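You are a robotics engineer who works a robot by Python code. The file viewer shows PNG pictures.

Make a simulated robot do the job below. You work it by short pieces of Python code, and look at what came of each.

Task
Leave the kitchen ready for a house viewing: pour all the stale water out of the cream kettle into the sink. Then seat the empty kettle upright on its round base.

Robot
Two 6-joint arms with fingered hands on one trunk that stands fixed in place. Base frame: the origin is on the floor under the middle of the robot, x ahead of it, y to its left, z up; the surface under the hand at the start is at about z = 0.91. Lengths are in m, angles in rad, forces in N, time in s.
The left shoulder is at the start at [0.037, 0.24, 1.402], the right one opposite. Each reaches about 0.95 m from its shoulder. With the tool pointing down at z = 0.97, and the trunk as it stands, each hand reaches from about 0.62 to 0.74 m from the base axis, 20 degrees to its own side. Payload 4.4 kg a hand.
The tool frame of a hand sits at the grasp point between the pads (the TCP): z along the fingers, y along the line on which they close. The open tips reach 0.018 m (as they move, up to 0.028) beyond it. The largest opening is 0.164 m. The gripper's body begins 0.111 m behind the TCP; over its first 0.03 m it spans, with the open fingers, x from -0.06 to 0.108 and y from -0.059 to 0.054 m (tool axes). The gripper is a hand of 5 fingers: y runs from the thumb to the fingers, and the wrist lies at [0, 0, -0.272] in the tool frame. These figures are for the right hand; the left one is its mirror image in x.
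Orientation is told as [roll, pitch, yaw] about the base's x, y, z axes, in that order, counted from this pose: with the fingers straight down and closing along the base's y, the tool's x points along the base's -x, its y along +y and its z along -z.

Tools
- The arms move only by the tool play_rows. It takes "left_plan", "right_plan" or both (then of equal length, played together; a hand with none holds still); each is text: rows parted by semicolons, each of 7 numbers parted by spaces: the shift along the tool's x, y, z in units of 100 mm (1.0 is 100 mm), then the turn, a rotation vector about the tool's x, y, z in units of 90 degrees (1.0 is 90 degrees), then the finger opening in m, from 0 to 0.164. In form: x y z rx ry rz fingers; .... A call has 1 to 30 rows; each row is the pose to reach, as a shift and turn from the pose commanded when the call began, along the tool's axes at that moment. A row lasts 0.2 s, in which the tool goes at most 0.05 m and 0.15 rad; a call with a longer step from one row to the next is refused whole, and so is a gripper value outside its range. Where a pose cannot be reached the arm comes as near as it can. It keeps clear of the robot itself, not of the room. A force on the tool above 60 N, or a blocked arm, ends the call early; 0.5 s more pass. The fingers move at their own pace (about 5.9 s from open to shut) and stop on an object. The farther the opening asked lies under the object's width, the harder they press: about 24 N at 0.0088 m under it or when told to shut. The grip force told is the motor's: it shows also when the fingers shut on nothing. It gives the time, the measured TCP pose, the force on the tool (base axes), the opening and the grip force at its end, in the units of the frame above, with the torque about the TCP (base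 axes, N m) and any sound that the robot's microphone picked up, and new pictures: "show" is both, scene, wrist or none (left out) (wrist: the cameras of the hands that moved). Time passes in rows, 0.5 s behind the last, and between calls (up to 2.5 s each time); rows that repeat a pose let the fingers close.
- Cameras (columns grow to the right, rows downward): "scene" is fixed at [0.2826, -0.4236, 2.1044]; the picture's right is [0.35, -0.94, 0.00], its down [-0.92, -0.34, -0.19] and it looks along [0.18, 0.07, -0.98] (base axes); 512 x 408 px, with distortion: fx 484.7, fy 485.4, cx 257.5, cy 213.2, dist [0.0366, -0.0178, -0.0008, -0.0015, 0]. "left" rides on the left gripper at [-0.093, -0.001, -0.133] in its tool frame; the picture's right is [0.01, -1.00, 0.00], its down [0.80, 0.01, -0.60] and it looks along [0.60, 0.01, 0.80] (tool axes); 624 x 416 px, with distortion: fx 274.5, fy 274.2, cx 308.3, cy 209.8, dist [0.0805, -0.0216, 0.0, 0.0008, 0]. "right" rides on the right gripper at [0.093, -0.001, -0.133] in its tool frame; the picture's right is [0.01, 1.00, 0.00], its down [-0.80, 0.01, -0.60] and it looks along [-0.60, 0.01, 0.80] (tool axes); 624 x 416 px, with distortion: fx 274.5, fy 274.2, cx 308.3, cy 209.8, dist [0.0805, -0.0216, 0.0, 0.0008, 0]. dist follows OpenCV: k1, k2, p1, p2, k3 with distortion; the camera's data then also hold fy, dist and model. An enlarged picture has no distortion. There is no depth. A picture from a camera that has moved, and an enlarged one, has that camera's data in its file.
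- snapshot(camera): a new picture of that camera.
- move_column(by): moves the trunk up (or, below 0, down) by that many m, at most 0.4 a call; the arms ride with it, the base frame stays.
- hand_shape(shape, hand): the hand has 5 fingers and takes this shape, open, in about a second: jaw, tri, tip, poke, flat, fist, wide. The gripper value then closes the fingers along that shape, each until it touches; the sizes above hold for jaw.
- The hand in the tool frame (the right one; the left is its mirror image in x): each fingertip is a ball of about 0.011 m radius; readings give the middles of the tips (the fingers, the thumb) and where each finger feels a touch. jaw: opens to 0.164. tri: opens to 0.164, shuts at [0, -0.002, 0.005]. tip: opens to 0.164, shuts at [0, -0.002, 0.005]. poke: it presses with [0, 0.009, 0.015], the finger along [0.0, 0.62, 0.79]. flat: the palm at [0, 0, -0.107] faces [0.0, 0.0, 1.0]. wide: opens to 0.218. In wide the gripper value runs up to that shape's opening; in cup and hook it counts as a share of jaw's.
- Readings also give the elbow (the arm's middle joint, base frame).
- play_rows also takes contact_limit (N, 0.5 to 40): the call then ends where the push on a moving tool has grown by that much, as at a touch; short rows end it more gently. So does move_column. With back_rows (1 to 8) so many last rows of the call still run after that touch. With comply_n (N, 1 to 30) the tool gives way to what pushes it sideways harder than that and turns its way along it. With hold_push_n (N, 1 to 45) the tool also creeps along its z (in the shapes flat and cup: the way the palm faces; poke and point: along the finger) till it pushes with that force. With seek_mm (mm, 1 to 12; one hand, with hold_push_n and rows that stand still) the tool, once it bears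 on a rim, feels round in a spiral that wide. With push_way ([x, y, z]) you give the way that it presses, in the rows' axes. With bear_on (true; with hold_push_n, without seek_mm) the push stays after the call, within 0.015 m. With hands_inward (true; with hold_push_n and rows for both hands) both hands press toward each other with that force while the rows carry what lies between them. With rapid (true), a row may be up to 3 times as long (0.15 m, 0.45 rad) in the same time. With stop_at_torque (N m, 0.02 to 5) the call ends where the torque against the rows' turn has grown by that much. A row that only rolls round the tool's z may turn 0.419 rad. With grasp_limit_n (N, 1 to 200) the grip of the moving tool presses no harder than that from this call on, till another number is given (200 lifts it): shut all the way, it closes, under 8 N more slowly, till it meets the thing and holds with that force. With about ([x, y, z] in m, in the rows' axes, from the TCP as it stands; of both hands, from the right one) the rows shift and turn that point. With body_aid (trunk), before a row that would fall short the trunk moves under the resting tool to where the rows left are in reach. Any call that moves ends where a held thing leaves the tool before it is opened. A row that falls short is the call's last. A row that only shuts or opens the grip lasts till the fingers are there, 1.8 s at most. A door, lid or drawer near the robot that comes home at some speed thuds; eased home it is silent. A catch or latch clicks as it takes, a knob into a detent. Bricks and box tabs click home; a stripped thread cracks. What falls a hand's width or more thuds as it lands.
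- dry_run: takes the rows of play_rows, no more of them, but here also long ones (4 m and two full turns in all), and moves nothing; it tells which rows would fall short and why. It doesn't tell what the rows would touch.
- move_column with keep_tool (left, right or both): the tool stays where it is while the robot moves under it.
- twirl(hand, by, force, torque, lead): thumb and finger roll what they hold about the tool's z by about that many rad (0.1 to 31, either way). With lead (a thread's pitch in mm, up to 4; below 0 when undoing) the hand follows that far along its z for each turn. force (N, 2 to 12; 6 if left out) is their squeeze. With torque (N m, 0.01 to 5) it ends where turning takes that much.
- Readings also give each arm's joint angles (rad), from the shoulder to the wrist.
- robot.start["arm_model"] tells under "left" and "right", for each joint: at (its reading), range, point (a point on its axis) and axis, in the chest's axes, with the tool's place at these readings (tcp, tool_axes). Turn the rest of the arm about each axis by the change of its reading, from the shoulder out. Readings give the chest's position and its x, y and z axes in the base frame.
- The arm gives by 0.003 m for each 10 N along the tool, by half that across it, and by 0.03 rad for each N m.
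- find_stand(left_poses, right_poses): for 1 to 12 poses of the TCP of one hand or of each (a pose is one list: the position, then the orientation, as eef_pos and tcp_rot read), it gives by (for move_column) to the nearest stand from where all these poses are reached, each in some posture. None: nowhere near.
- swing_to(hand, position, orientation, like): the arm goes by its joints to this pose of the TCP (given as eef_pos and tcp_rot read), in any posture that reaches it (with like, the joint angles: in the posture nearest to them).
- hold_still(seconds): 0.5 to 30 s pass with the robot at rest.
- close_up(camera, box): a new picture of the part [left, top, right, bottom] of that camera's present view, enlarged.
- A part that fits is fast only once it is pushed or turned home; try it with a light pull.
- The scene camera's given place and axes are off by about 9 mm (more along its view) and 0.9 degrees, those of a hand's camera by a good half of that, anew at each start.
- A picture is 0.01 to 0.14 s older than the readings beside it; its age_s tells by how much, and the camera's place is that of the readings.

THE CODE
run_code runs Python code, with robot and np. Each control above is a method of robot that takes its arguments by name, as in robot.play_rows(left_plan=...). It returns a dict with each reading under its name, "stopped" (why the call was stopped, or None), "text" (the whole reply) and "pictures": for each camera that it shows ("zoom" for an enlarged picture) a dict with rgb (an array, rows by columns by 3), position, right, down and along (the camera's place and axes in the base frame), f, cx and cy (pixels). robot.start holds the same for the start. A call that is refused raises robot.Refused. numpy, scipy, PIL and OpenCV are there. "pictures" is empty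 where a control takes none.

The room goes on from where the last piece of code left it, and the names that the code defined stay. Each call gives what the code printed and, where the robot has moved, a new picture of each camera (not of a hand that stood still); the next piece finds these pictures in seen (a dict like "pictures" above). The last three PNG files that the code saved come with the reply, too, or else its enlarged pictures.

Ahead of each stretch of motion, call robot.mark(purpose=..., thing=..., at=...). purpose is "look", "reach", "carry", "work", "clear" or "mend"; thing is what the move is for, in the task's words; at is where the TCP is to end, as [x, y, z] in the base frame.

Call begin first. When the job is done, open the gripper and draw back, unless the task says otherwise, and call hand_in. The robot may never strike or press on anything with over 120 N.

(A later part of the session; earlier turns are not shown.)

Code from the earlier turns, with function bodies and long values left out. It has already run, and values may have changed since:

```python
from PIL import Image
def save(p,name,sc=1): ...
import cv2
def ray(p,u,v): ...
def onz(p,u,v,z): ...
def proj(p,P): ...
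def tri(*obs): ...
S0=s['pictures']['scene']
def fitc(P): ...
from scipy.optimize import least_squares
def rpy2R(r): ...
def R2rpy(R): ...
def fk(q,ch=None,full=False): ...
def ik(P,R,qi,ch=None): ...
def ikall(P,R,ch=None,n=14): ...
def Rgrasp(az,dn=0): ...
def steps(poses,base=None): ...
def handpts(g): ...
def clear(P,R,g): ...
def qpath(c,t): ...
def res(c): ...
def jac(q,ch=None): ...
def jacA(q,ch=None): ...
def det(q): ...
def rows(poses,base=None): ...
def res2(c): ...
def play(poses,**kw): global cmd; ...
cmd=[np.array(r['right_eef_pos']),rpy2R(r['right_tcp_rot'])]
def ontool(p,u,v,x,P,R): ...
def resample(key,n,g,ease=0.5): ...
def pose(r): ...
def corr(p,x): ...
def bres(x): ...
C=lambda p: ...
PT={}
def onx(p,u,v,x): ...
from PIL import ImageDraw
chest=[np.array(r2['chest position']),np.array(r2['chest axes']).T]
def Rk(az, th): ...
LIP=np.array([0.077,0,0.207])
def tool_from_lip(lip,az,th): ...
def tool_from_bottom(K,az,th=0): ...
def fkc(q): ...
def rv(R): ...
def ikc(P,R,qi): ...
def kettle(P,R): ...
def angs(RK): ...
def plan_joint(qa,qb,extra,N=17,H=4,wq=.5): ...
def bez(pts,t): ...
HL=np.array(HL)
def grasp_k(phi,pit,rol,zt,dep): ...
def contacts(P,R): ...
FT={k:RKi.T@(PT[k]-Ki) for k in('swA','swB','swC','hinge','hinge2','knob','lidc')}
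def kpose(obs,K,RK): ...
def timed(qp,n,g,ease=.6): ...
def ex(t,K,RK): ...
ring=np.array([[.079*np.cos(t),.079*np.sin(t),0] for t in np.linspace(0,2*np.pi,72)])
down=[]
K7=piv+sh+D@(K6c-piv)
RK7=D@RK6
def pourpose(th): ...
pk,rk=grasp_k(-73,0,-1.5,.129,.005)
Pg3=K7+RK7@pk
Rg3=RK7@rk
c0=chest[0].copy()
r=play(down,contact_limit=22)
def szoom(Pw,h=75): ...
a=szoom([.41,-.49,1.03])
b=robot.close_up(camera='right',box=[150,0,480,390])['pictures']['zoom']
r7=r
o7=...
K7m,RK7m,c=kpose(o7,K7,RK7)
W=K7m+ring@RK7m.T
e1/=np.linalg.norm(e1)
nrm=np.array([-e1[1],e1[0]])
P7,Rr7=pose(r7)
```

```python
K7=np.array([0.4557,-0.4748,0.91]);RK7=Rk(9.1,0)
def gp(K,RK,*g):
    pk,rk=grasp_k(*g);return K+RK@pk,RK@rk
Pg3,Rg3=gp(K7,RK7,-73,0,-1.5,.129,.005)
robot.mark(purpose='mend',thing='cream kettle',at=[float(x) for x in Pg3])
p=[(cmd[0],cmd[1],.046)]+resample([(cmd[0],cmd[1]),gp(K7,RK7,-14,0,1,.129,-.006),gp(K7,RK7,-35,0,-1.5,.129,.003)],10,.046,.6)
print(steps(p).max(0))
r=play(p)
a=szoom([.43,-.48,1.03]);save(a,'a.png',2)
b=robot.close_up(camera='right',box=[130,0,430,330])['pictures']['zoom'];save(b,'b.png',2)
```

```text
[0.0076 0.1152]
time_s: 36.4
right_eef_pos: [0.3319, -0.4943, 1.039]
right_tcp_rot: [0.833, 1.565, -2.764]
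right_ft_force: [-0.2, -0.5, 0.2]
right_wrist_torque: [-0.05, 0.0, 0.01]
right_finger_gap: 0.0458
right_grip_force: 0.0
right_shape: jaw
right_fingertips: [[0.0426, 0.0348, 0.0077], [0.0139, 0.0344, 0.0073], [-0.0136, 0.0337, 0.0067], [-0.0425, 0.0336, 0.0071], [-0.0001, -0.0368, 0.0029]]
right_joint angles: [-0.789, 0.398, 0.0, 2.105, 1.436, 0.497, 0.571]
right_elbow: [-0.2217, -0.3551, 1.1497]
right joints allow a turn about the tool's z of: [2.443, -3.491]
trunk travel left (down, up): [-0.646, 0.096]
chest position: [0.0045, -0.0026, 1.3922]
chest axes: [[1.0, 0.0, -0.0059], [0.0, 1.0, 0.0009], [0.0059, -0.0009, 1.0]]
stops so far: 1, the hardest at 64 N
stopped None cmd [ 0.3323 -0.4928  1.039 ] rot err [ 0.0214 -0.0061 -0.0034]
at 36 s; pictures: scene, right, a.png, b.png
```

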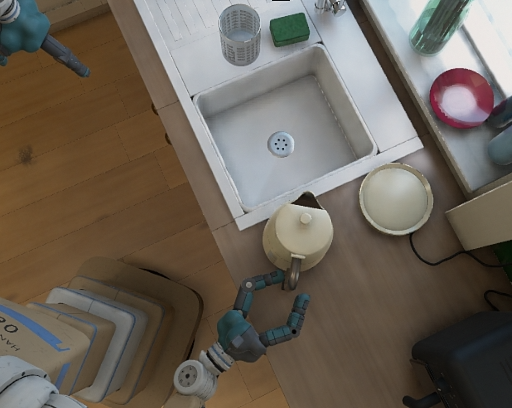

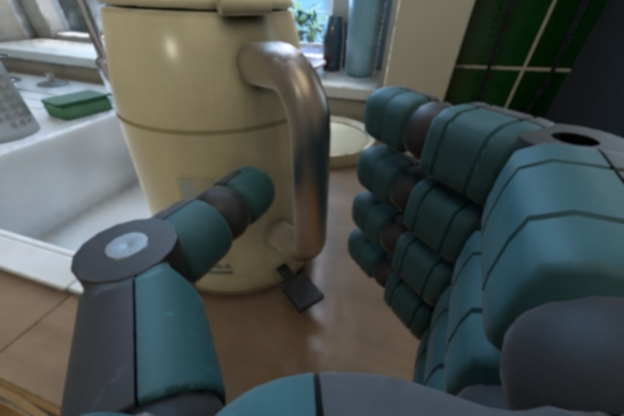

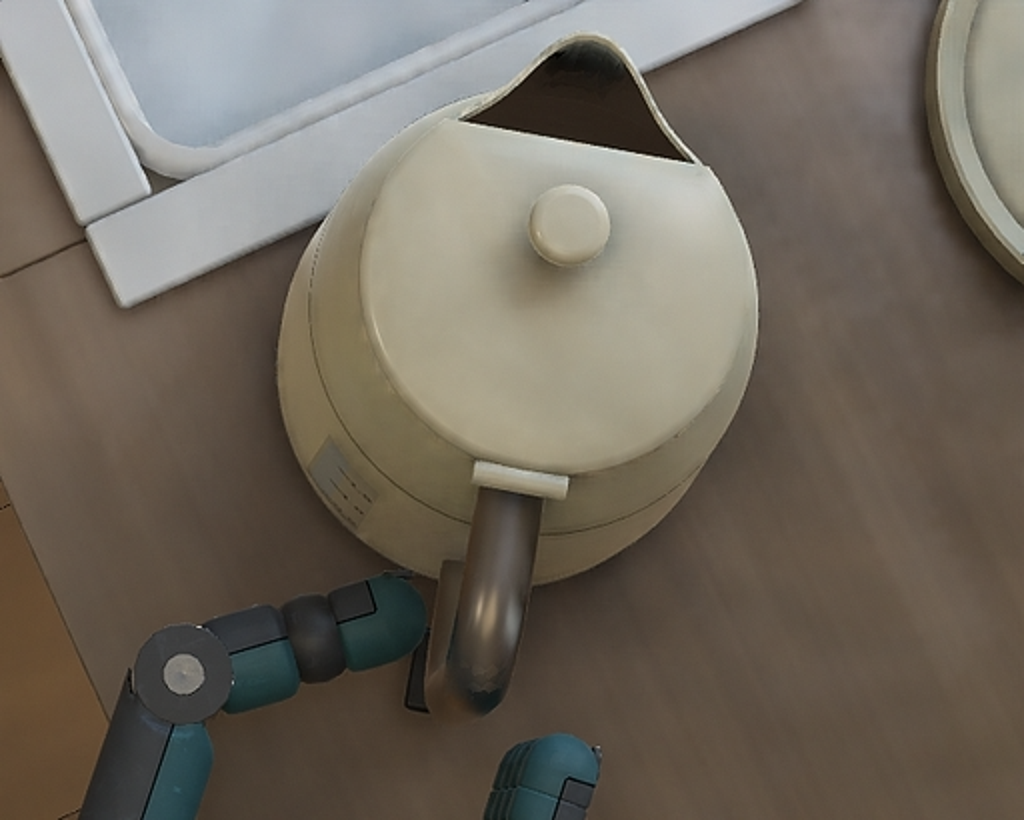

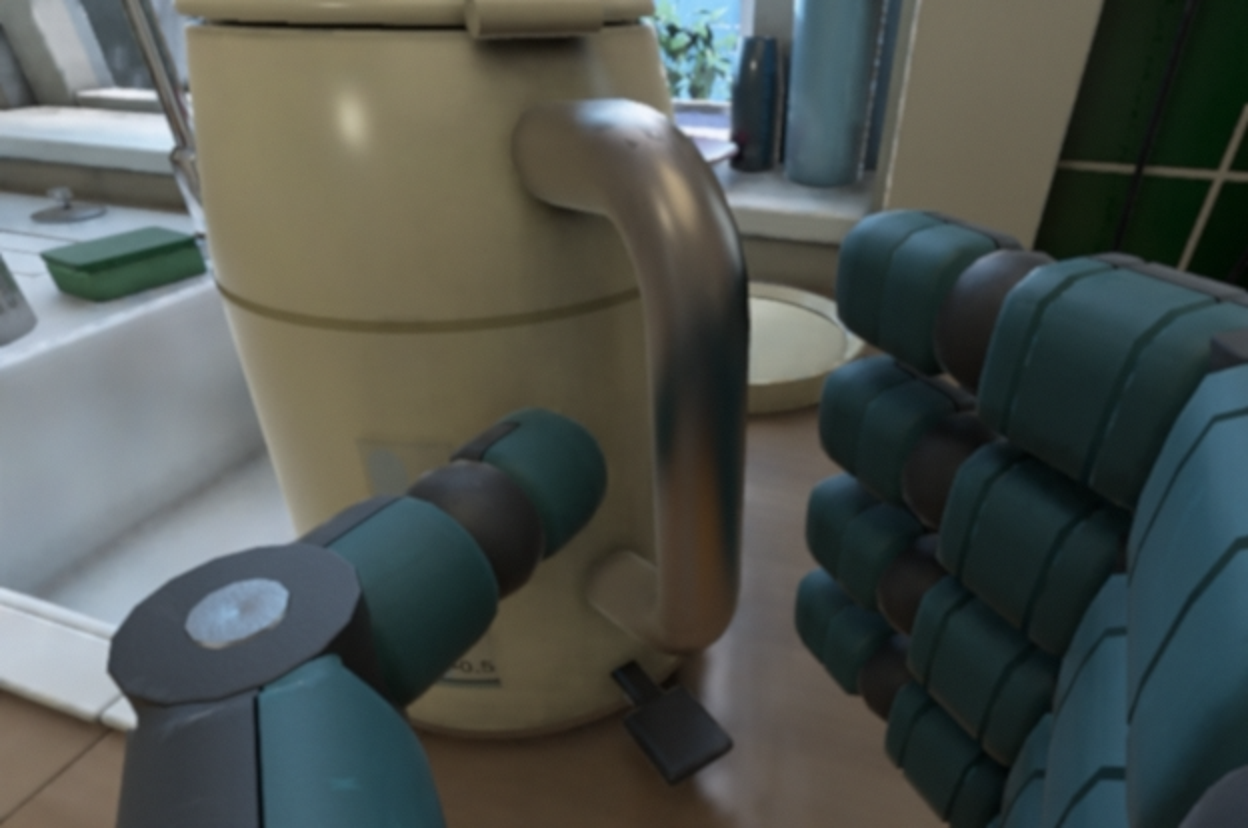

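```python
r8=r;a8=a;b8=b;cmd=list(pose(r));P8,Rr8=pose(r)
def kflat(obs,K,az,z=.91):
    def f(x):
        o=[]
        for k,p,u,v in obs:
            c,d=ray(C(p),u/2,v/2);e=np.r_[x[:2],z]+Rk(x[2],0)@FT[k]-c;o+=list((e-d*(e@d))*1000)
        return o
    so_=least_squares(f,[K[0],K[1],az]);return so_.x,so_.cost
o8=[('hinge2',a,475,472),('hinge',a,566,487),('knob',a,570,224),('lidc',a,452,118),('spout',a,588,33),('swB',a,406,707)]
print(kflat(o8,K7,9))
k=kpose(o8+[('swA',b,731,742),('swB',b,672,780),('swC',b,682,686)],K7,RK7);print(k[0],angs(k[1]),k[2])
print('thumb',ontool(C(a),388/2,617/2,0,P8,Rr8),'finger',ontool(C(a),563/2,770/2,.043,P8,Rr8))
x8=kflat(o8,K7,9)[0];K8=np.r_[x8[:2],.91];RK8=Rk(x8[2],0)
print('handle in tool',((K8+HL@RK8.T-P8)@Rr8)[[7,8]])
def overlay(p,K,RK,name):
    im=Image.fromarray(p['rgb']);im=im.resize((im.width*2,im.height*2),Image.BICUBIC);dr=ImageDraw.Draw(im)
    for L_ in (HL,ring):
        dr.line([tuple(x) for x in proj(C(p),K+L_@RK.T)*2+.5],fill='red')
    for f_ in FT.values():
        u,v=proj(C(p),K+RK@f_)[0]*2+.5;dr.ellipse([u-3,v-3,u+3,v+3],outline='yellow')
    im.save(name)
overlay(a,K8,RK8,'a.png');overlay(b,K8,RK8,'b.png')
```

```text
(array([ 0.461 , -0.4734,  9.8753]), np.float64(4.67219085804304))
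[ 0.4602 -0.4705  0.9104] [10.2485  0.1323  0.8634] 6.7854588116255306
thumb [ 0.     -0.0365  0.0053] finger [0.043  0.0339 0.0084]
handle in tool [[ 0.0327 -0.0043  0.0087]
 [-0.0385 -0.0033  0.0072]]
at 36 s; pictures: a.png, b.png
```

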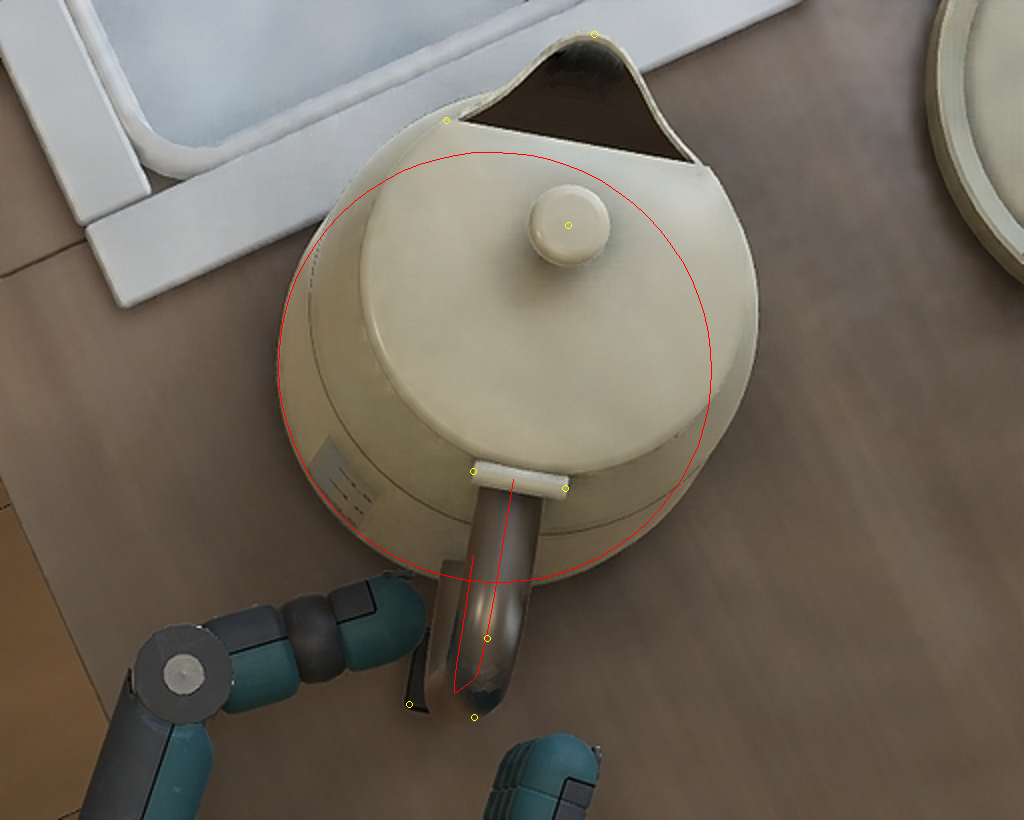

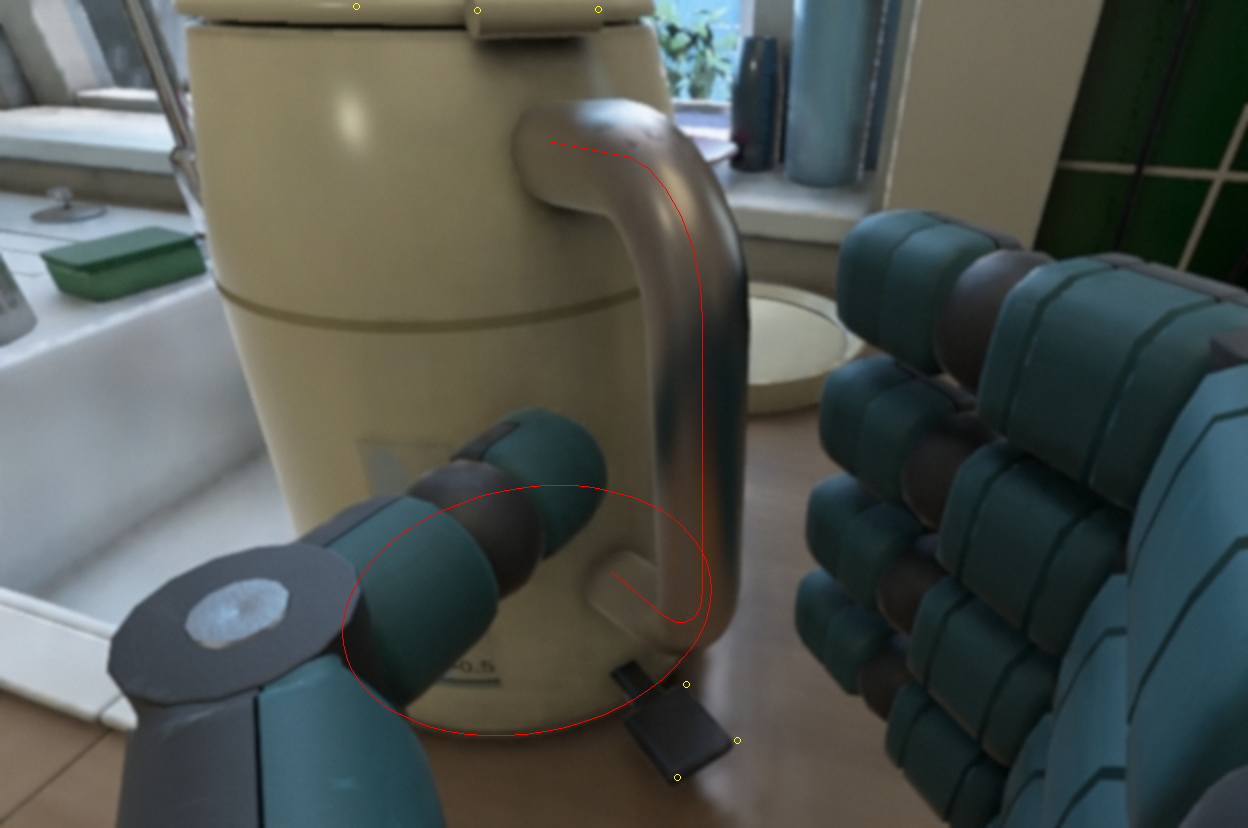

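```python
K8=K8-0.0012*Rr8[:,2]-0.0005*Rr8[:,1];K8[2]=.91
G=(-76,2,-1.5,.130,.0045);print(contacts(*grasp_k(*G)))
Pg3,Rg3=gp(K8,RK8,*G)
p=resample([(cmd[0],cmd[1]),gp(K8,RK8,-55,1,-1.5,.130,.0045),(Pg3,Rg3)],9,.034,.6)
p=[(P,R,max(.046-.003*(i+1),.034)) for i,(P,R,g) in enumerate(p)]
print(steps(p).max(0));d=robot.dry_run(right_plan=rows(p))['text'];print(d)
if 'every row' in d:
    robot.mark(purpose='reach',thing='cream kettle',at=[float(x) for x in Pg3])
    r=play(p+[(Pg3,Rg3,0.)]*3)
    a=szoom([.42,-.47,1.03]);save(a,'a.png',2)
    b=robot.close_up(camera='right',box=[60,0,430,330])['pictures']['zoom'];overlay(b,K8,RK8,'b.png')
```

```text
[(np.float64(0.0202), array([-0.22, -0.97, -0.13])), (np.float64(0.0215), array([-0.01, -0.99, -0.11])), (np.float64(0.0217), array([-0.01, -1.  , -0.08])), (np.float64(0.0216), array([ 0.15, -0.99, -0.04])), (np.float64(0.0241), array([0.01, 1.  , 0.06]))]
[0.002  0.1234]
right hand would fall short: row 7, 8, 9 (row 7: the arm would meet the robot's body; short by 0.001 m and 0.07 rad; no clear posture reaches the last pose from here; it does with the tool turned by [0.017, 0.0, 0.262] rad about the base axes; with body_aid the robot looks for a place from which the rows are in reach)
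right fingertips at the last pose, as now bent (base frame): [[0.312, -0.511, 1.082], [0.31, -0.51, 1.054], [0.309, -0.509, 1.026], [0.308, -0.509, 0.997], [0.373, -0.477, 1.038]]
at 36 s; pictures: scene
```

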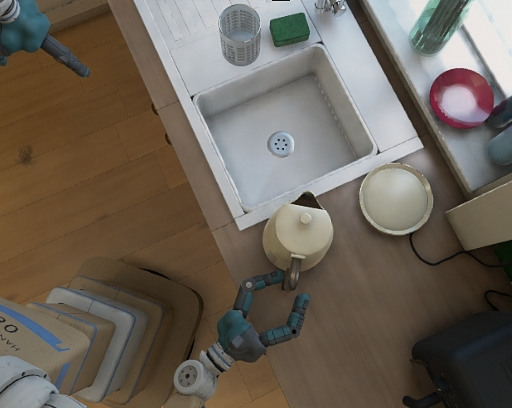

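```python
for phi in(-64,-67,-70,-73,-76):
  for pit in(-6,0,6,12):
    P,R=gp(K8,RK8,phi,pit,-1.5,.130,.0045);q,e=ikc(P,R,r8['right_joint angles'])
    d=robot.dry_run(right_plan=rows([(P,R,.034)]))['text'].split('\n')[0]
    print(phi,pit,q.round(2),fk(q,full=True)[2][3].round(3),d[:110])
print(robot.find_stand(right_poses=[[float(x) for x in np.r_[Pg3,R2rpy(Rg3)]]])['text'])
```

```text
-64 -6 [-0.56 -0.06  0.    2.    1.3   0.78  0.24] [-0.145 -0.207  1.077] every row is in reach
-64 0 [-0.58 -0.08  0.    2.1   1.52  0.74  0.01] [-0.149 -0.201  1.08 ] every row is in reach
-64 6 [-0.58 -0.08  0.    2.19  1.77  0.76 -0.23] [-0.15  -0.201  1.081] every row is in reach
-64 12 [-0.57 -0.06  0.    2.27  2.01  0.83 -0.44] [-0.148 -0.209  1.079] every row is in reach
-67 -6 [-0.53 -0.09  0.    1.99  1.3   0.83  0.2 ] [-0.134 -0.199  1.073] every row is in reach
-67 0 [-0.55 -0.11  0.    2.09  1.5   0.79 -0.01] [-0.138 -0.192  1.076] every row is in reach
-67 6 [-0.55 -0.11  0.    2.18  1.73  0.8  -0.23] [-0.138 -0.191  1.076] every row is in reach
-67 12 [-0.54 -0.09  0.    2.26  1.96  0.87 -0.44] [-0.135 -0.198  1.074] every row is in reach
-70 -6 [-0.5  -0.11  0.    1.97  1.3   0.88  0.17] [-0.123 -0.193  1.069] every row is in reach
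-70 0 [-0.52 -0.13  0.    2.07  1.49  0.84 -0.02] [-0.126 -0.185  1.072] every row is in reach
-70 6 [-0.52 -0.14  0.    2.16  1.7   0.85 -0.23] [-0.126 -0.182  1.072] right hand would fall short: row 1 (row 1: the arm would meet the robot's body; short by 0.001 m and 0.052 rad
-70 12 [-0.51 -0.13  0.    2.24  1.91  0.91 -0.43] [-0.123 -0.188  1.07 ] every row is in reach
-73 -6 [-0.47 -0.13  0.    1.95  1.3   0.93  0.14] [-0.111 -0.188  1.066] every row is in reach
-73 0 [-0.48 -0.15  0.    2.05  1.47  0.89 -0.04] [-0.114 -0.179  1.068] right hand would fall short: row 1 (row 1: the arm would meet the robot's body; short by 0.002 m and 0.105 rad
-73 6 [-0.48 -0.16  0.    2.14  1.67  0.9  -0.23] [-0.113 -0.176  1.068] right hand would fall short: row 1 (row 1: the arm would meet the robot's body; short by 0.002 m and 0.105 rad
-73 12 [-0.47 -0.15  0.    2.22  1.87  0.96 -0.42] [-0.11  -0.181  1.066] right hand would fall short: row 1 (row 1: the arm would meet the robot's body; short by 0.001 m and 0.07 rad;
-76 -6 [-0.44 -0.14  0.    1.93  1.3   0.99  0.12] [-0.099 -0.185  1.062] right hand would fall short: row 1 (row 1: the arm would meet the robot's body; short by 0.001 m and 0.07 rad;
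-76 0 [-0.45 -0.17  0.    2.03  1.46  0.95 -0.05] [-0.101 -0.176  1.064] right hand would fall short: row 1 (row 1: the arm would meet the robot's body; short by 0.002 m and 0.14 rad;
-76 6 [-0.45 -0.18  0.    2.12  1.64  0.96 -0.23] [-0.1   -0.172  1.065] right hand would fall short: row 1 (row 1: the arm would meet the robot's body; short by 0.002 m and 0.157 rad
-76 12 [-0.43 -0.17  0.    2.2   1.83  1.01 -0.41] [-0.097 -0.176  1.063] right hand would fall short: row 1 (row 1: the arm would meet the robot's body; short by 0.002 m and 0.14 rad;
by: None
at 36 s; pictures: scene
```

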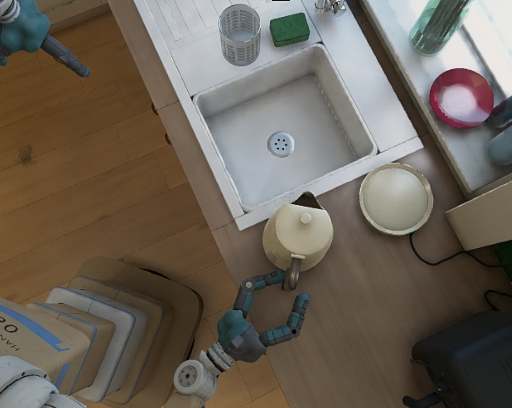

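```python
for G in [(-69,2,-1.8,.129,.004),(-68,2,-1.8,.129,.004),(-67,2,-1.8,.129,.004)]:
    Pg3,Rg3=gp(K8,RK8,*G)
    p=resample([(cmd[0],cmd[1]),gp(K8,RK8,-52,1,-1.8,.129,.004),(Pg3,Rg3)],8,.034,.6)
    p=[(P,R,max(.046-.003*(i+1),.034)) for i,(P,R,g) in enumerate(p)]
    d=robot.dry_run(right_plan=rows(p))['text'];print(G,d[:80])
    if 'every row' in d: break
print(contacts(*grasp_k(*G)))
if 'every row' in d:
    robot.mark(purpose='reach',thing='cream kettle',at=[float(x) for x in Pg3])
    r=play(p+[(Pg3,Rg3,0.)]*3)
    a=szoom([.43,-.47,1.03]);save(a,'a.png',2)
    b=robot.close_up(camera='right',box=[60,0,430,330])['pictures']['zoom'];overlay(b,K8,RK8,'b.png')
```

```text
(-69, 2, -1.8, 0.129, 0.004) every row is in reach
right fingertips at the last pose, as now bent (base frame
[(np.float64(0.0207), array([-0.18, -0.97, -0.15])), (np.float64(0.0216), array([ 0.  , -0.99, -0.13])), (np.float64(0.0216), array([ 0.  , -0.99, -0.1 ])), (np.float64(0.0212), array([ 0.14, -0.99, -0.07])), (np.float64(0.0241), array([0.  , 1.  , 0.04]))]
time_s: 39.0
right_eef_pos: [0.3384, -0.4885, 1.0389]
right_tcp_rot: [0.784, 1.523, 2.921]
right_ft_force: [-0.5, -2.3, 0.4]
right_mean force: [-0.76, -0.06, 0.32]
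right_wrist_torque: [0.01, 0.02, 0.0]
right_finger_gap: 0.0164
right_grip_force: 23.9
right_shape: jaw
right_fingertips: [[0.043, 0.0215, 0.0067], [0.0136, 0.0205, 0.0071], [-0.0144, 0.0203, 0.0073], [-0.0434, 0.0213, 0.0073], [-0.0002, -0.0218, 0.0037]]
right_touch: [[0.041, 0.0103, 0.0057], [0.0135, 0.0118, 0.0058], [-0.0141, 0.0112, 0.0071], [-0.0407, 0.0111, 0.0074], [0.0002, -0.0101, 0.0061]]
right_joint angles: [-0.546, -0.113, 0.0, 2.108, 1.573, 0.794, -0.084]
right_elbow: [-0.1352, -0.1906, 1.0757]
right joints allow a turn about the tool's z of: [2.967, -2.793]
trunk travel left (down, up): [-0.646, 0.096]
chest position: [0.0056, 0.0001, 1.3924]
chest axes: [[1.0, 0.0, -0.0062], [0.0, 1.0, 0.0001], [0.0062, -0.0001, 1.0]]
stops so far: 1, the hardest at 64 N
stopped None cmd [ 0.3377 -0.49    1.0391] rot err [-0.0021  0.0014  0.0268]
at 39 s; pictures: scene, right, a.png, b.png
```

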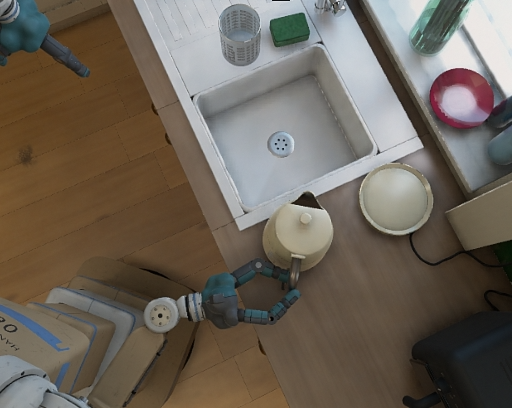

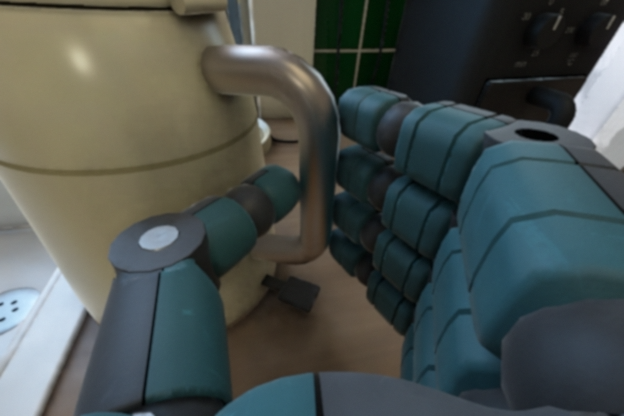

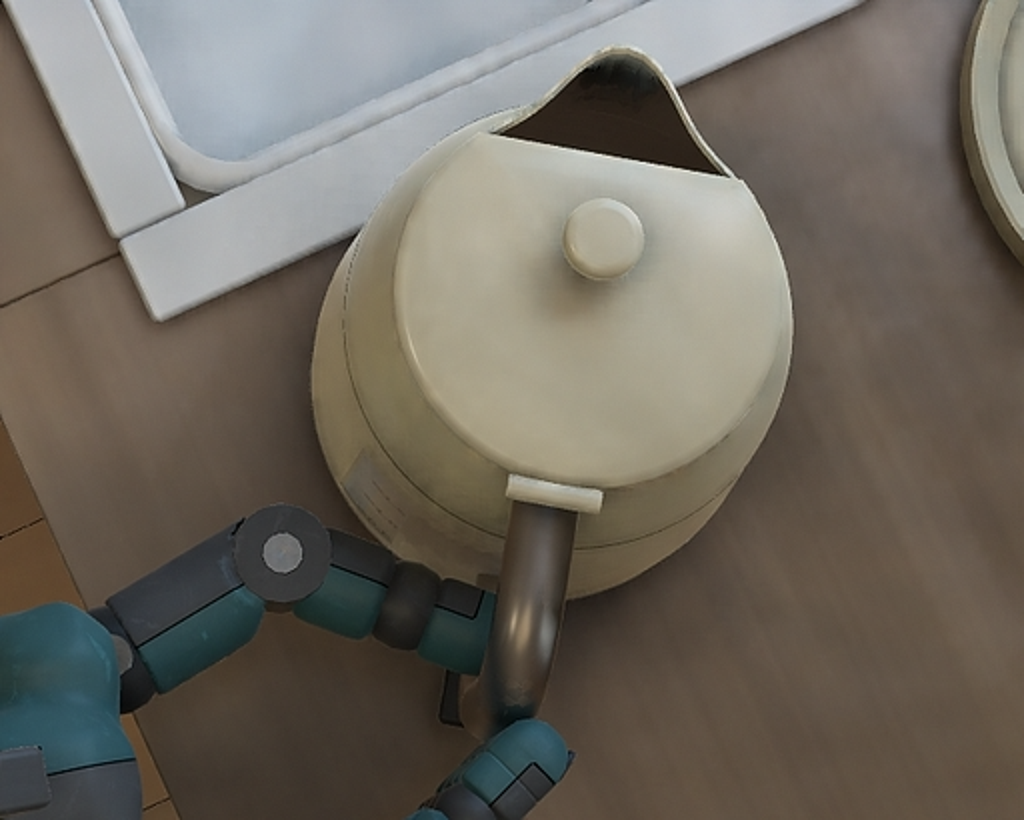

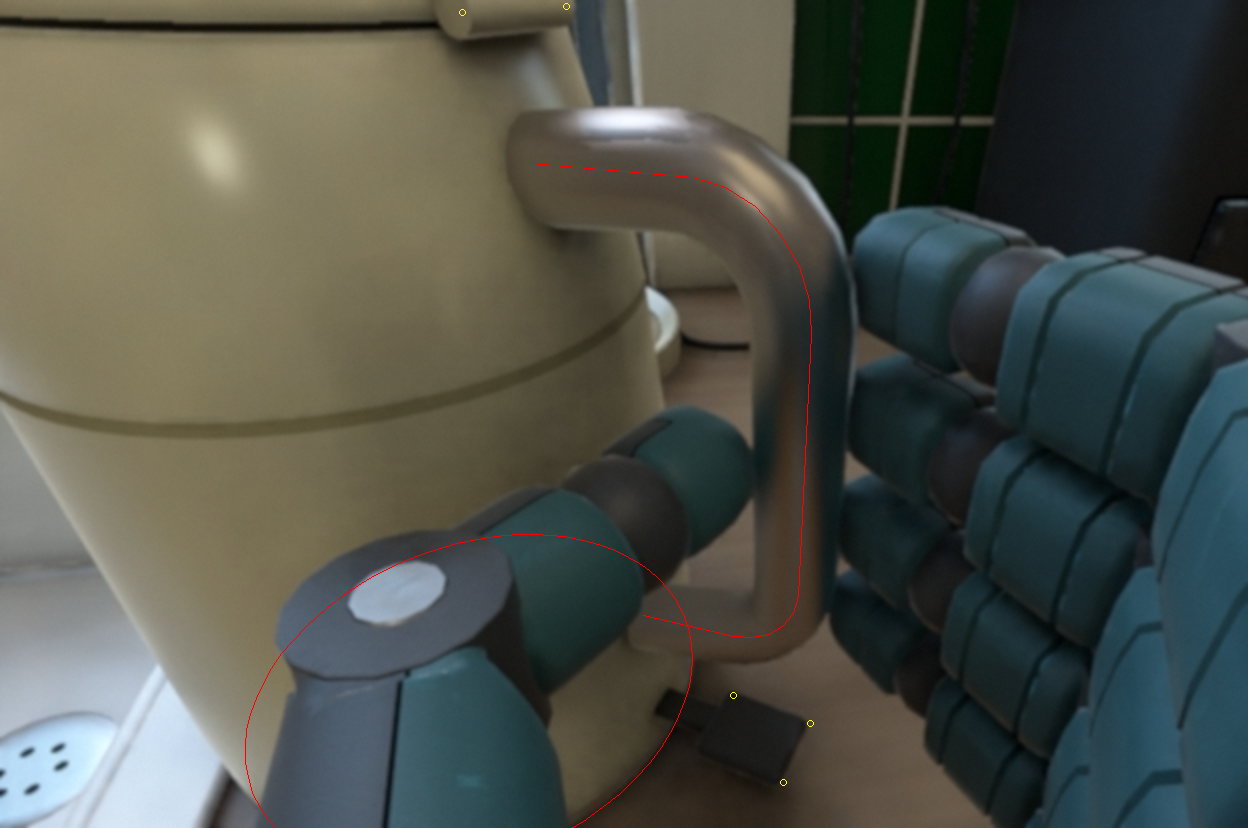

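```python
r9=r;a9=a;b9=b;P9,Rr9=pose(r9)
Rtk=Rr9.T@RK8;Ptk=Rr9.T@(K8-P9);Rtk9=Rtk.copy();Ptk9=Ptk.copy()
from scipy.interpolate import PchipInterpolator as PC
FOOT=np.array([.076,0,0]);piv=K8+RK8@FOOT;az0=angs(RK8)[0]
azf=PC([0,20,40,60,90,120,130],[az0,17,23,26,30,35,37])
def lip_piv(th,h): return piv+[0,0,h]+Rk(float(azf(th)),th)@(LIP-FOOT)
ths=[0,5,10,15,20,25,30,35,40,50,60,75,90,105,120,130]
lips=[lip_piv(t,h) for t,h in zip(ths[:11],[0,.001,.002,.002,.002,.002,.003,.005,.009,.022,.034])]+[[.695,-.376,1.005],[.69,-.377,.968],[.682,-.378,.96],[.672,-.38,.96],[.665,-.381,.96]]
lipf=PC(ths,np.array(lips))
def pourpose(th): return tool_from_lip(lipf(th),float(azf(th)),th)
q=np.array(r9['right_joint angles'])
for th in range(0,131,10):
    P,R=pourpose(th);q,e=ikc(P,R,q);print(th,lipf(th),P,q.round(2),round(e,4))
d=robot.dry_run(right_plan=rows([(*pourpose(th),0.) for th in range(2,131,5)]))['text'];print(d)
def ease(a,b,n,e=.85):
    u=np.arange(1,n+1)/n;return a+(b-a)*(u-e*np.sin(2*np.pi*u)/(2*np.pi))
def look(r,h=85):
    global a,b
    K,RK=kettle(*pose(r));print('rigid kettle',K,angs(RK),'lip',K+RK@LIP)
    a=szoom(K+RK@[-.02,0,.12],h);overlay(a,K,RK,'a.png')
    b=robot.close_up(camera='right',box=[60,0,430,330])['pictures']['zoom'];overlay(b,K,RK,'b.png')
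if 'every row' in d:
    robot.mark(purpose='work',thing='cream kettle',at=[float(x) for x in pourpose(120)[0]])
    r=play([(*pourpose(th),0.) for th in ease(0,40,20)]);look(r)
```

```text
0 [ 0.536  -0.4593  1.117 ] [ 0.3384 -0.4885  1.0389] [-0.55 -0.12  0.    2.11  1.57  0.79 -0.08] 0.0
10 [ 0.5709 -0.4507  1.1157] [ 0.3654 -0.4952  1.0734] [-0.49 -0.03  0.    2.24  1.9   0.85 -0.56] 0.0
20 [ 0.6036 -0.4384  1.1062] [ 0.3971 -0.4963  1.1011] [-0.38  0.08  0.    2.31  2.14  1.01 -0.93] 0.0
30 [ 0.6329 -0.4232  1.0918] [ 0.4323 -0.492   1.124 ] [-0.24  0.16  0.    2.34  2.3   1.18 -1.23] 0.0
40 [ 0.6582 -0.4071  1.0769] [ 0.4692 -0.4819  1.1455] [-0.07  0.19  0.    2.32  2.38  1.34 -1.5 ] 0.0
50 [ 0.6797 -0.393   1.0643] [ 0.5066 -0.4669  1.1671] [ 0.1   0.17  0.    2.25  2.37  1.47 -1.75] 0.0
60 [ 0.6966 -0.3806  1.0466] [ 0.5438 -0.4495  1.1805] [ 0.26  0.13  0.    2.14  2.32  1.54 -1.95] 0.0
70 [ 0.6958 -0.3766  1.0192] [ 0.5676 -0.4372  1.1802] [ 0.35  0.09  0.    2.03  2.27  1.57 -2.11] 0.0
80 [ 0.6938 -0.3762  0.9906] [ 0.5934 -0.4252  1.1737] [ 0.43  0.06  0.    1.89  2.2   1.58 -2.23] 0.0
90 [ 0.69  -0.377  0.968] [ 0.6198 -0.4117  1.1677] [ 0.51  0.03  0.    1.74  2.14  1.58 -2.33] 0.0
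100 [ 0.6849 -0.3776  0.9611] [ 0.6463 -0.3954  1.1713] [ 0.6   0.01  0.    1.59  2.09  1.59 -2.43] 0.0
110 [ 0.6789 -0.3786  0.96  ] [ 0.6718 -0.3771  1.1744] [ 0.7  -0.01  0.    1.42  2.03  1.6  -2.52] 0.0
120 [ 0.672 -0.38   0.96 ] [ 0.6955 -0.3574  1.172 ] [ 0.78 -0.03  0.    1.23  1.97  1.59 -2.59] 0.0
130 [ 0.665 -0.381  0.96 ] [ 0.7167 -0.3357  1.1632] [ 0.87 -0.06  0.    1.02  1.92  1.57 -2.62] 0.0
every row is in reach
right fingertips at the last pose, as now bent (base frame): [[0.751, -0.318, 1.152], [0.733, -0.332, 1.17], [0.715, -0.345, 1.188], [0.697, -0.358, 1.206], [0.693, -0.338, 1.149]]
time_s: 43.8
right_eef_pos: [0.47, -0.4782, 1.1487]
right_tcp_rot: [1.161, 0.826, -2.744]
right_ft_force: [-0.9, 1.0, 0.6]
right_wrist_torque: [0.0, 0.03, -0.02]
right_finger_gap: 0.0082
right_grip_force: 4.7
right_shape: jaw
right_fingertips: [[0.0417, 0.0135, 0.0055], [0.0135, 0.0138, 0.0055], [-0.0133, 0.0138, 0.0061], [-0.0431, 0.0137, 0.006], [0.0002, -0.0136, 0.001]]
right_touch: [-, -, -, [-0.0426, 0.0058, 0.0123], -]
right_joint angles: [-0.084, 0.195, 0.0, 2.337, 2.393, 1.332, -1.515]
right_elbow: [0.0184, -0.3101, 1.0465]
right joints allow a turn about the tool's z of: [4.363, -1.396]
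trunk travel left (down, up): [-0.646, 0.096]
chest position: [0.0096, -0.0003, 1.3927]
chest axes: [[1.0, 0.0, -0.0076], [0.0, 1.0, 0.0005], [0.0076, -0.0005, 1.0]]
stops so far: 1, the hardest at 64 N
stopped in row 20 (right hand): the held thing left the tool; the commanded pose is now the measured one
stopped stopped in row 20 (right hand): the held thing left the tool; the commanded pose is now the measured one cmd [ 0.47   -0.4782  1.1487] rot err [0. 0. 0.]
rigid kettle [ 0.4821 -0.4789  0.9711] [24.0049 40.1372 -0.2185] lip [ 0.6574 -0.4     1.0797]
at 44 s; pictures: scene, right, a.png, b.png
```

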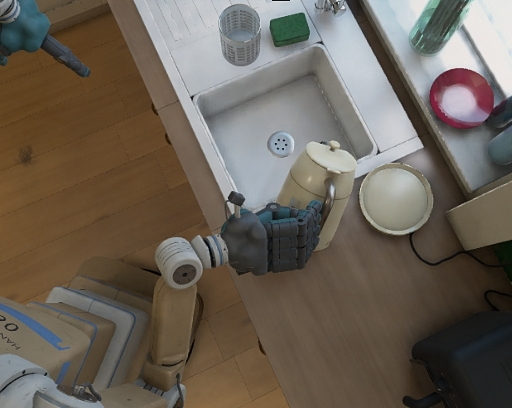

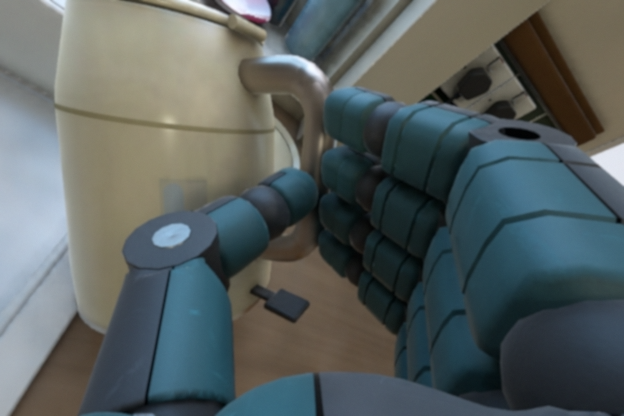

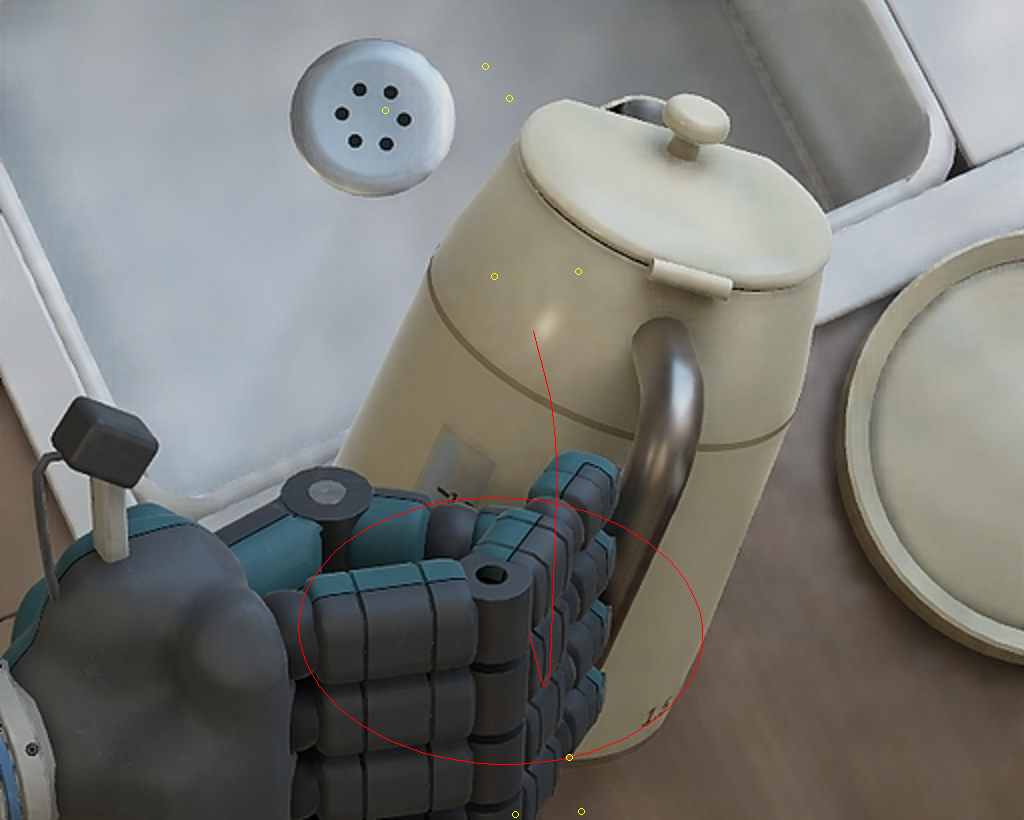

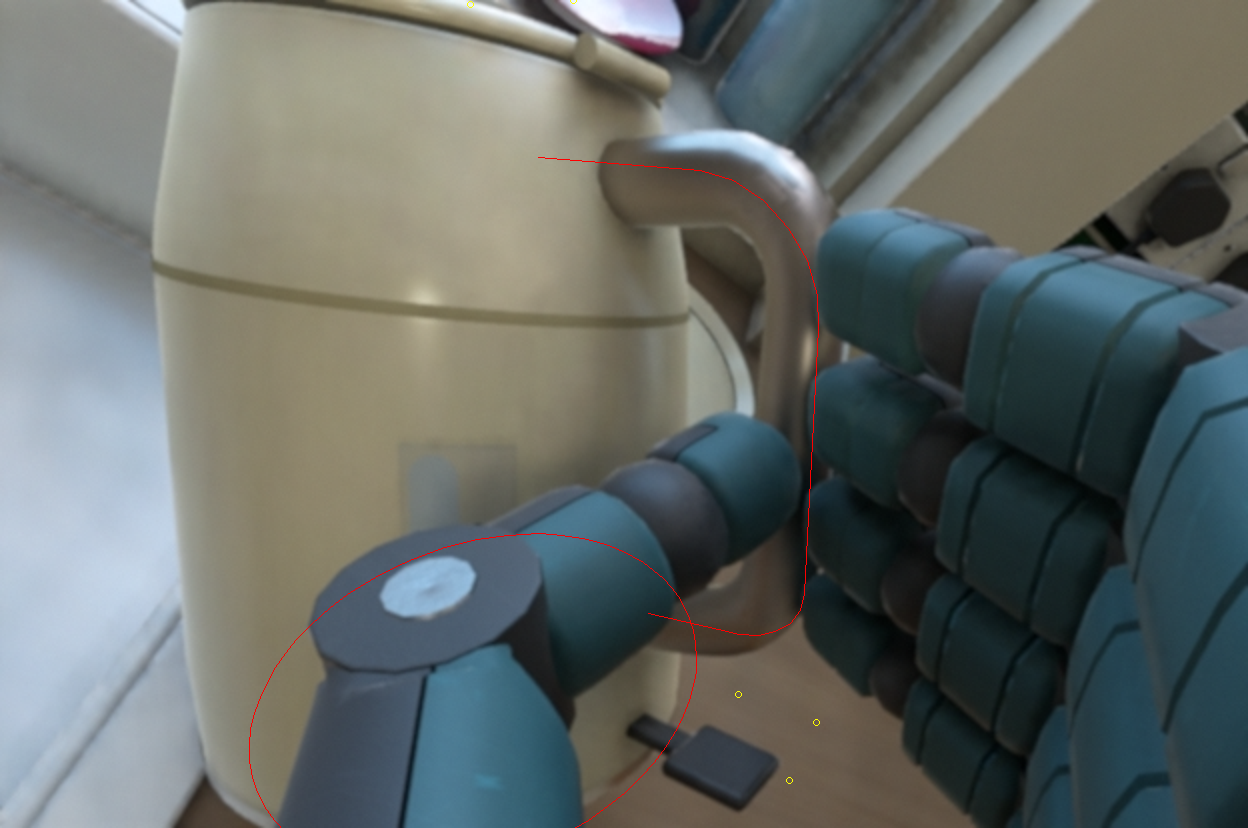

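```python
r10=r;a10=a;b10=b
sn=robot.snapshot(camera='scene');print(sn['text']);save(sn['pictures']['scene'],'a.png',2)
sr=robot.snapshot(camera='right');save(sr['pictures']['right'],'b.png',1.5)
a=robot.close_up(camera='scene',box=[185,60,445,290])['pictures']['zoom'];save(a,'c.png',2)
```

```text
taken
at 44 s; pictures: a.png, b.png, c.png
```

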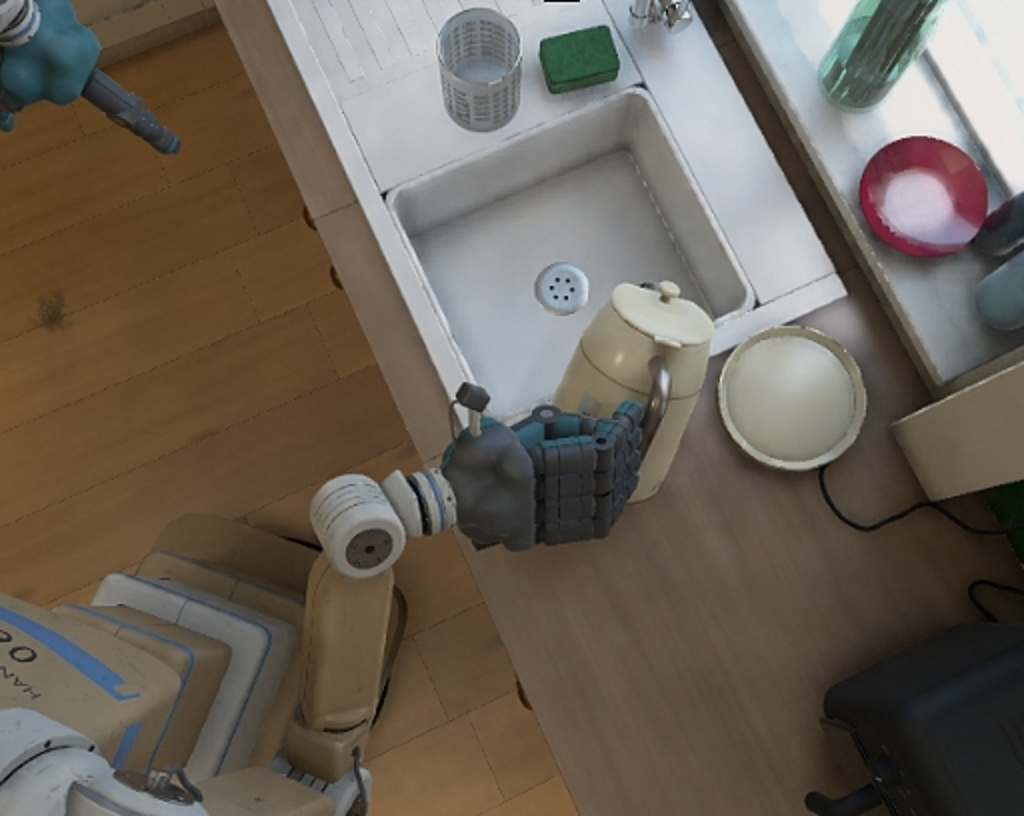

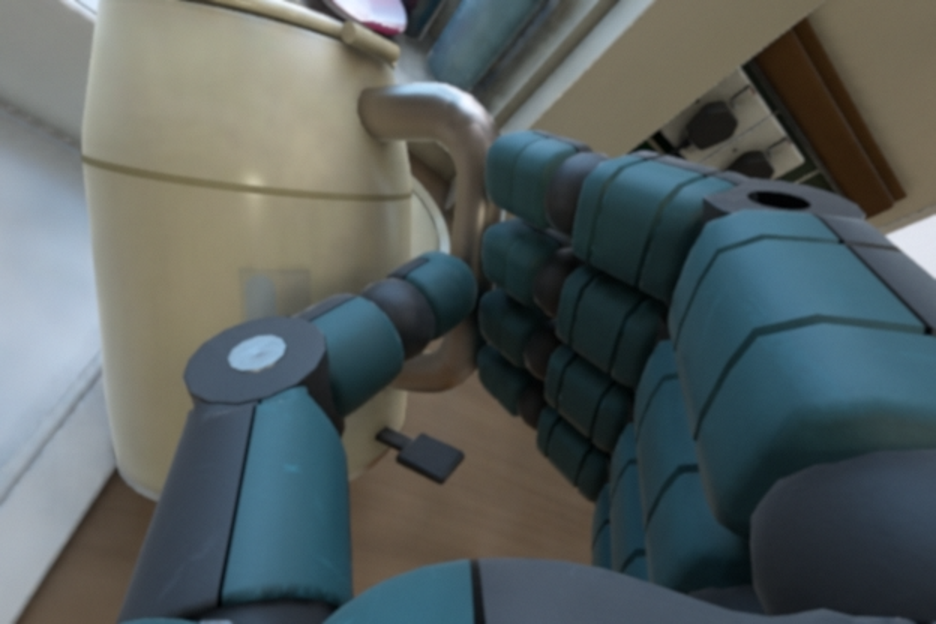

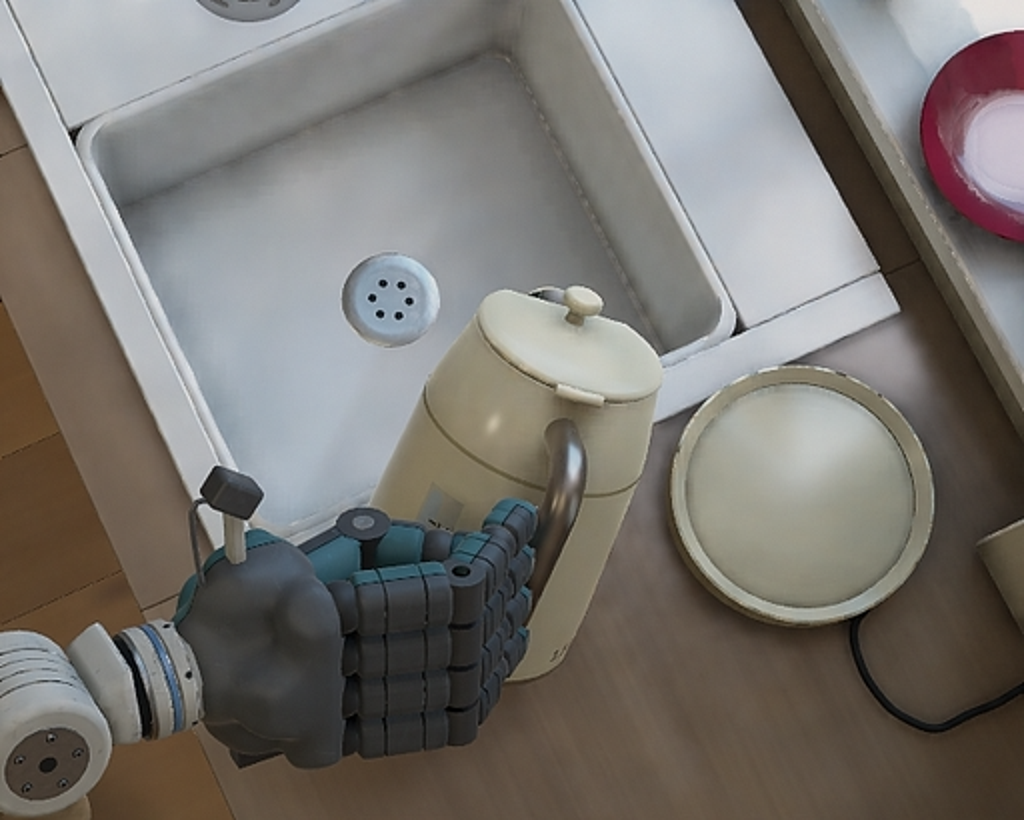

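```python
print(seen['right']['age_s'],sr['pictures']['right']['age_s'],b10['age_s'],a10['age_s'],a['age_s'],{k:v for k,v in sn.items() if k!='pictures'})
b=robot.close_up(camera='right',box=[60,0,430,330])['pictures']['zoom']
g1=cv2.cvtColor(b10['rgb'],cv2.COLOR_RGB2GRAY).astype(np.float32);g2=cv2.cvtColor(b['rgb'],cv2.COLOR_RGB2GRAY).astype(np.float32)
print(b['age_s'],cv2.phaseCorrelate(g1[0:130,270:400],g2[0:130,270:400]),cv2.phaseCorrelate(g1[340:410,300:400],g2[340:410,300:400]))
o10=[('hinge2',a10,653,268),('hinge',a10,729,290),('knob',a10,698,116),('lidc',a10,566,100),('hinge2',b10,584,52),('hinge',b10,658,82),('swA',b10,776,762),('swB',b10,740,804),('swC',b10,707,727)]
K10,RK10,c=kpose(o10,np.array([.49,-.49,.97]),Rk(5,50));print(K10,angs(RK10),c,'up',RK10[:,2],np.degrees(np.arccos(RK10[2,2])),np.degrees(np.arctan2(RK10[1,2],RK10[0,2])))
W=K10+ring@RK10.T;print('lowest',W[W[:,2].argmin()],'lip',K10+RK10@LIP)
P10,Rr10=pose(r10);print('handle in tool',((K10+HL@RK10.T-P10)@Rr10)[[1,7,8,11,14]]);print(Rr10.T@RK10);print(Rr10)
overlay(a10,K10,RK10,'a.png');overlay(b,K10,RK10,'b.png')
# water model
gx,gy,gz=np.meshgrid(np.arange(-.08,.08,.003),np.arange(-.08,.08,.003),np.arange(.012,.205,.003));V=np.c_[gx.ravel(),gy.ravel(),gz.ravel()]
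V=V[np.hypot(V[:,0],V[:,1])<np.interp(V[:,2],[0,.145,.207],[.077,.0685,.057])]
def com(RK,mw,mk=None):
    mk=1.45-mw if mk is None else mk;h=V@RK[2];i=np.argsort(h)[:int(mw*1e-3/.003**3)]
    return (mw*V[i].mean(0)+mk*np.array([-.012,0,.09]))/(mw+mk),h[i].max()-LIP@RK[2]
for mw in(.5,.7,.9): c_,lv=com(RK10,mw);print(mw,K10+RK10@c_,lv)
```

```text
0.076 0.076 0.076 0.098 0.098 {'stopped': None, 'text': 'taken', 'taken': ''}
0.076 ((0.5204063452534484, 0.49488728231396806), 0.9935698587969661) ((-0.07254287147775784, 0.019170396854889304), 1.0128068741162617)
[ 0.4772 -0.4717  0.9603] [15.0384 44.6778 13.0035] 11.053970863877819 up [ 0.72   -0.0395  0.6928] 46.144844217629995 -3.143808241804248
lowest [ 0.5317 -0.478   0.9034] lip [ 0.6792 -0.4657  1.0496]
handle in tool [[ 0.0486 -0.0185  0.0587]
 [ 0.0258  0.0004  0.0393]
 [-0.0416 -0.0061  0.0174]
 [-0.0586 -0.0147  0.0158]
 [-0.0663 -0.031   0.0222]]
[[-0.0394  0.3129  0.949 ]
 [-0.8741 -0.4709  0.119 ]
 [ 0.4841 -0.8248  0.292 ]]
[[ 0.6249 -0.4675  0.6252]
 [ 0.2625 -0.6285 -0.7322]
 [ 0.7352  0.6217 -0.2701]]
0.5 [ 0.5324 -0.4765  1.0071] -0.06720355179700356
0.7 [ 0.5315 -0.4761  1.0012] -0.05591268438997982
0.9 [ 0.5307 -0.4757  0.9967] -0.046017351580953714
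at 44 s; pictures: a.png, b.png
```

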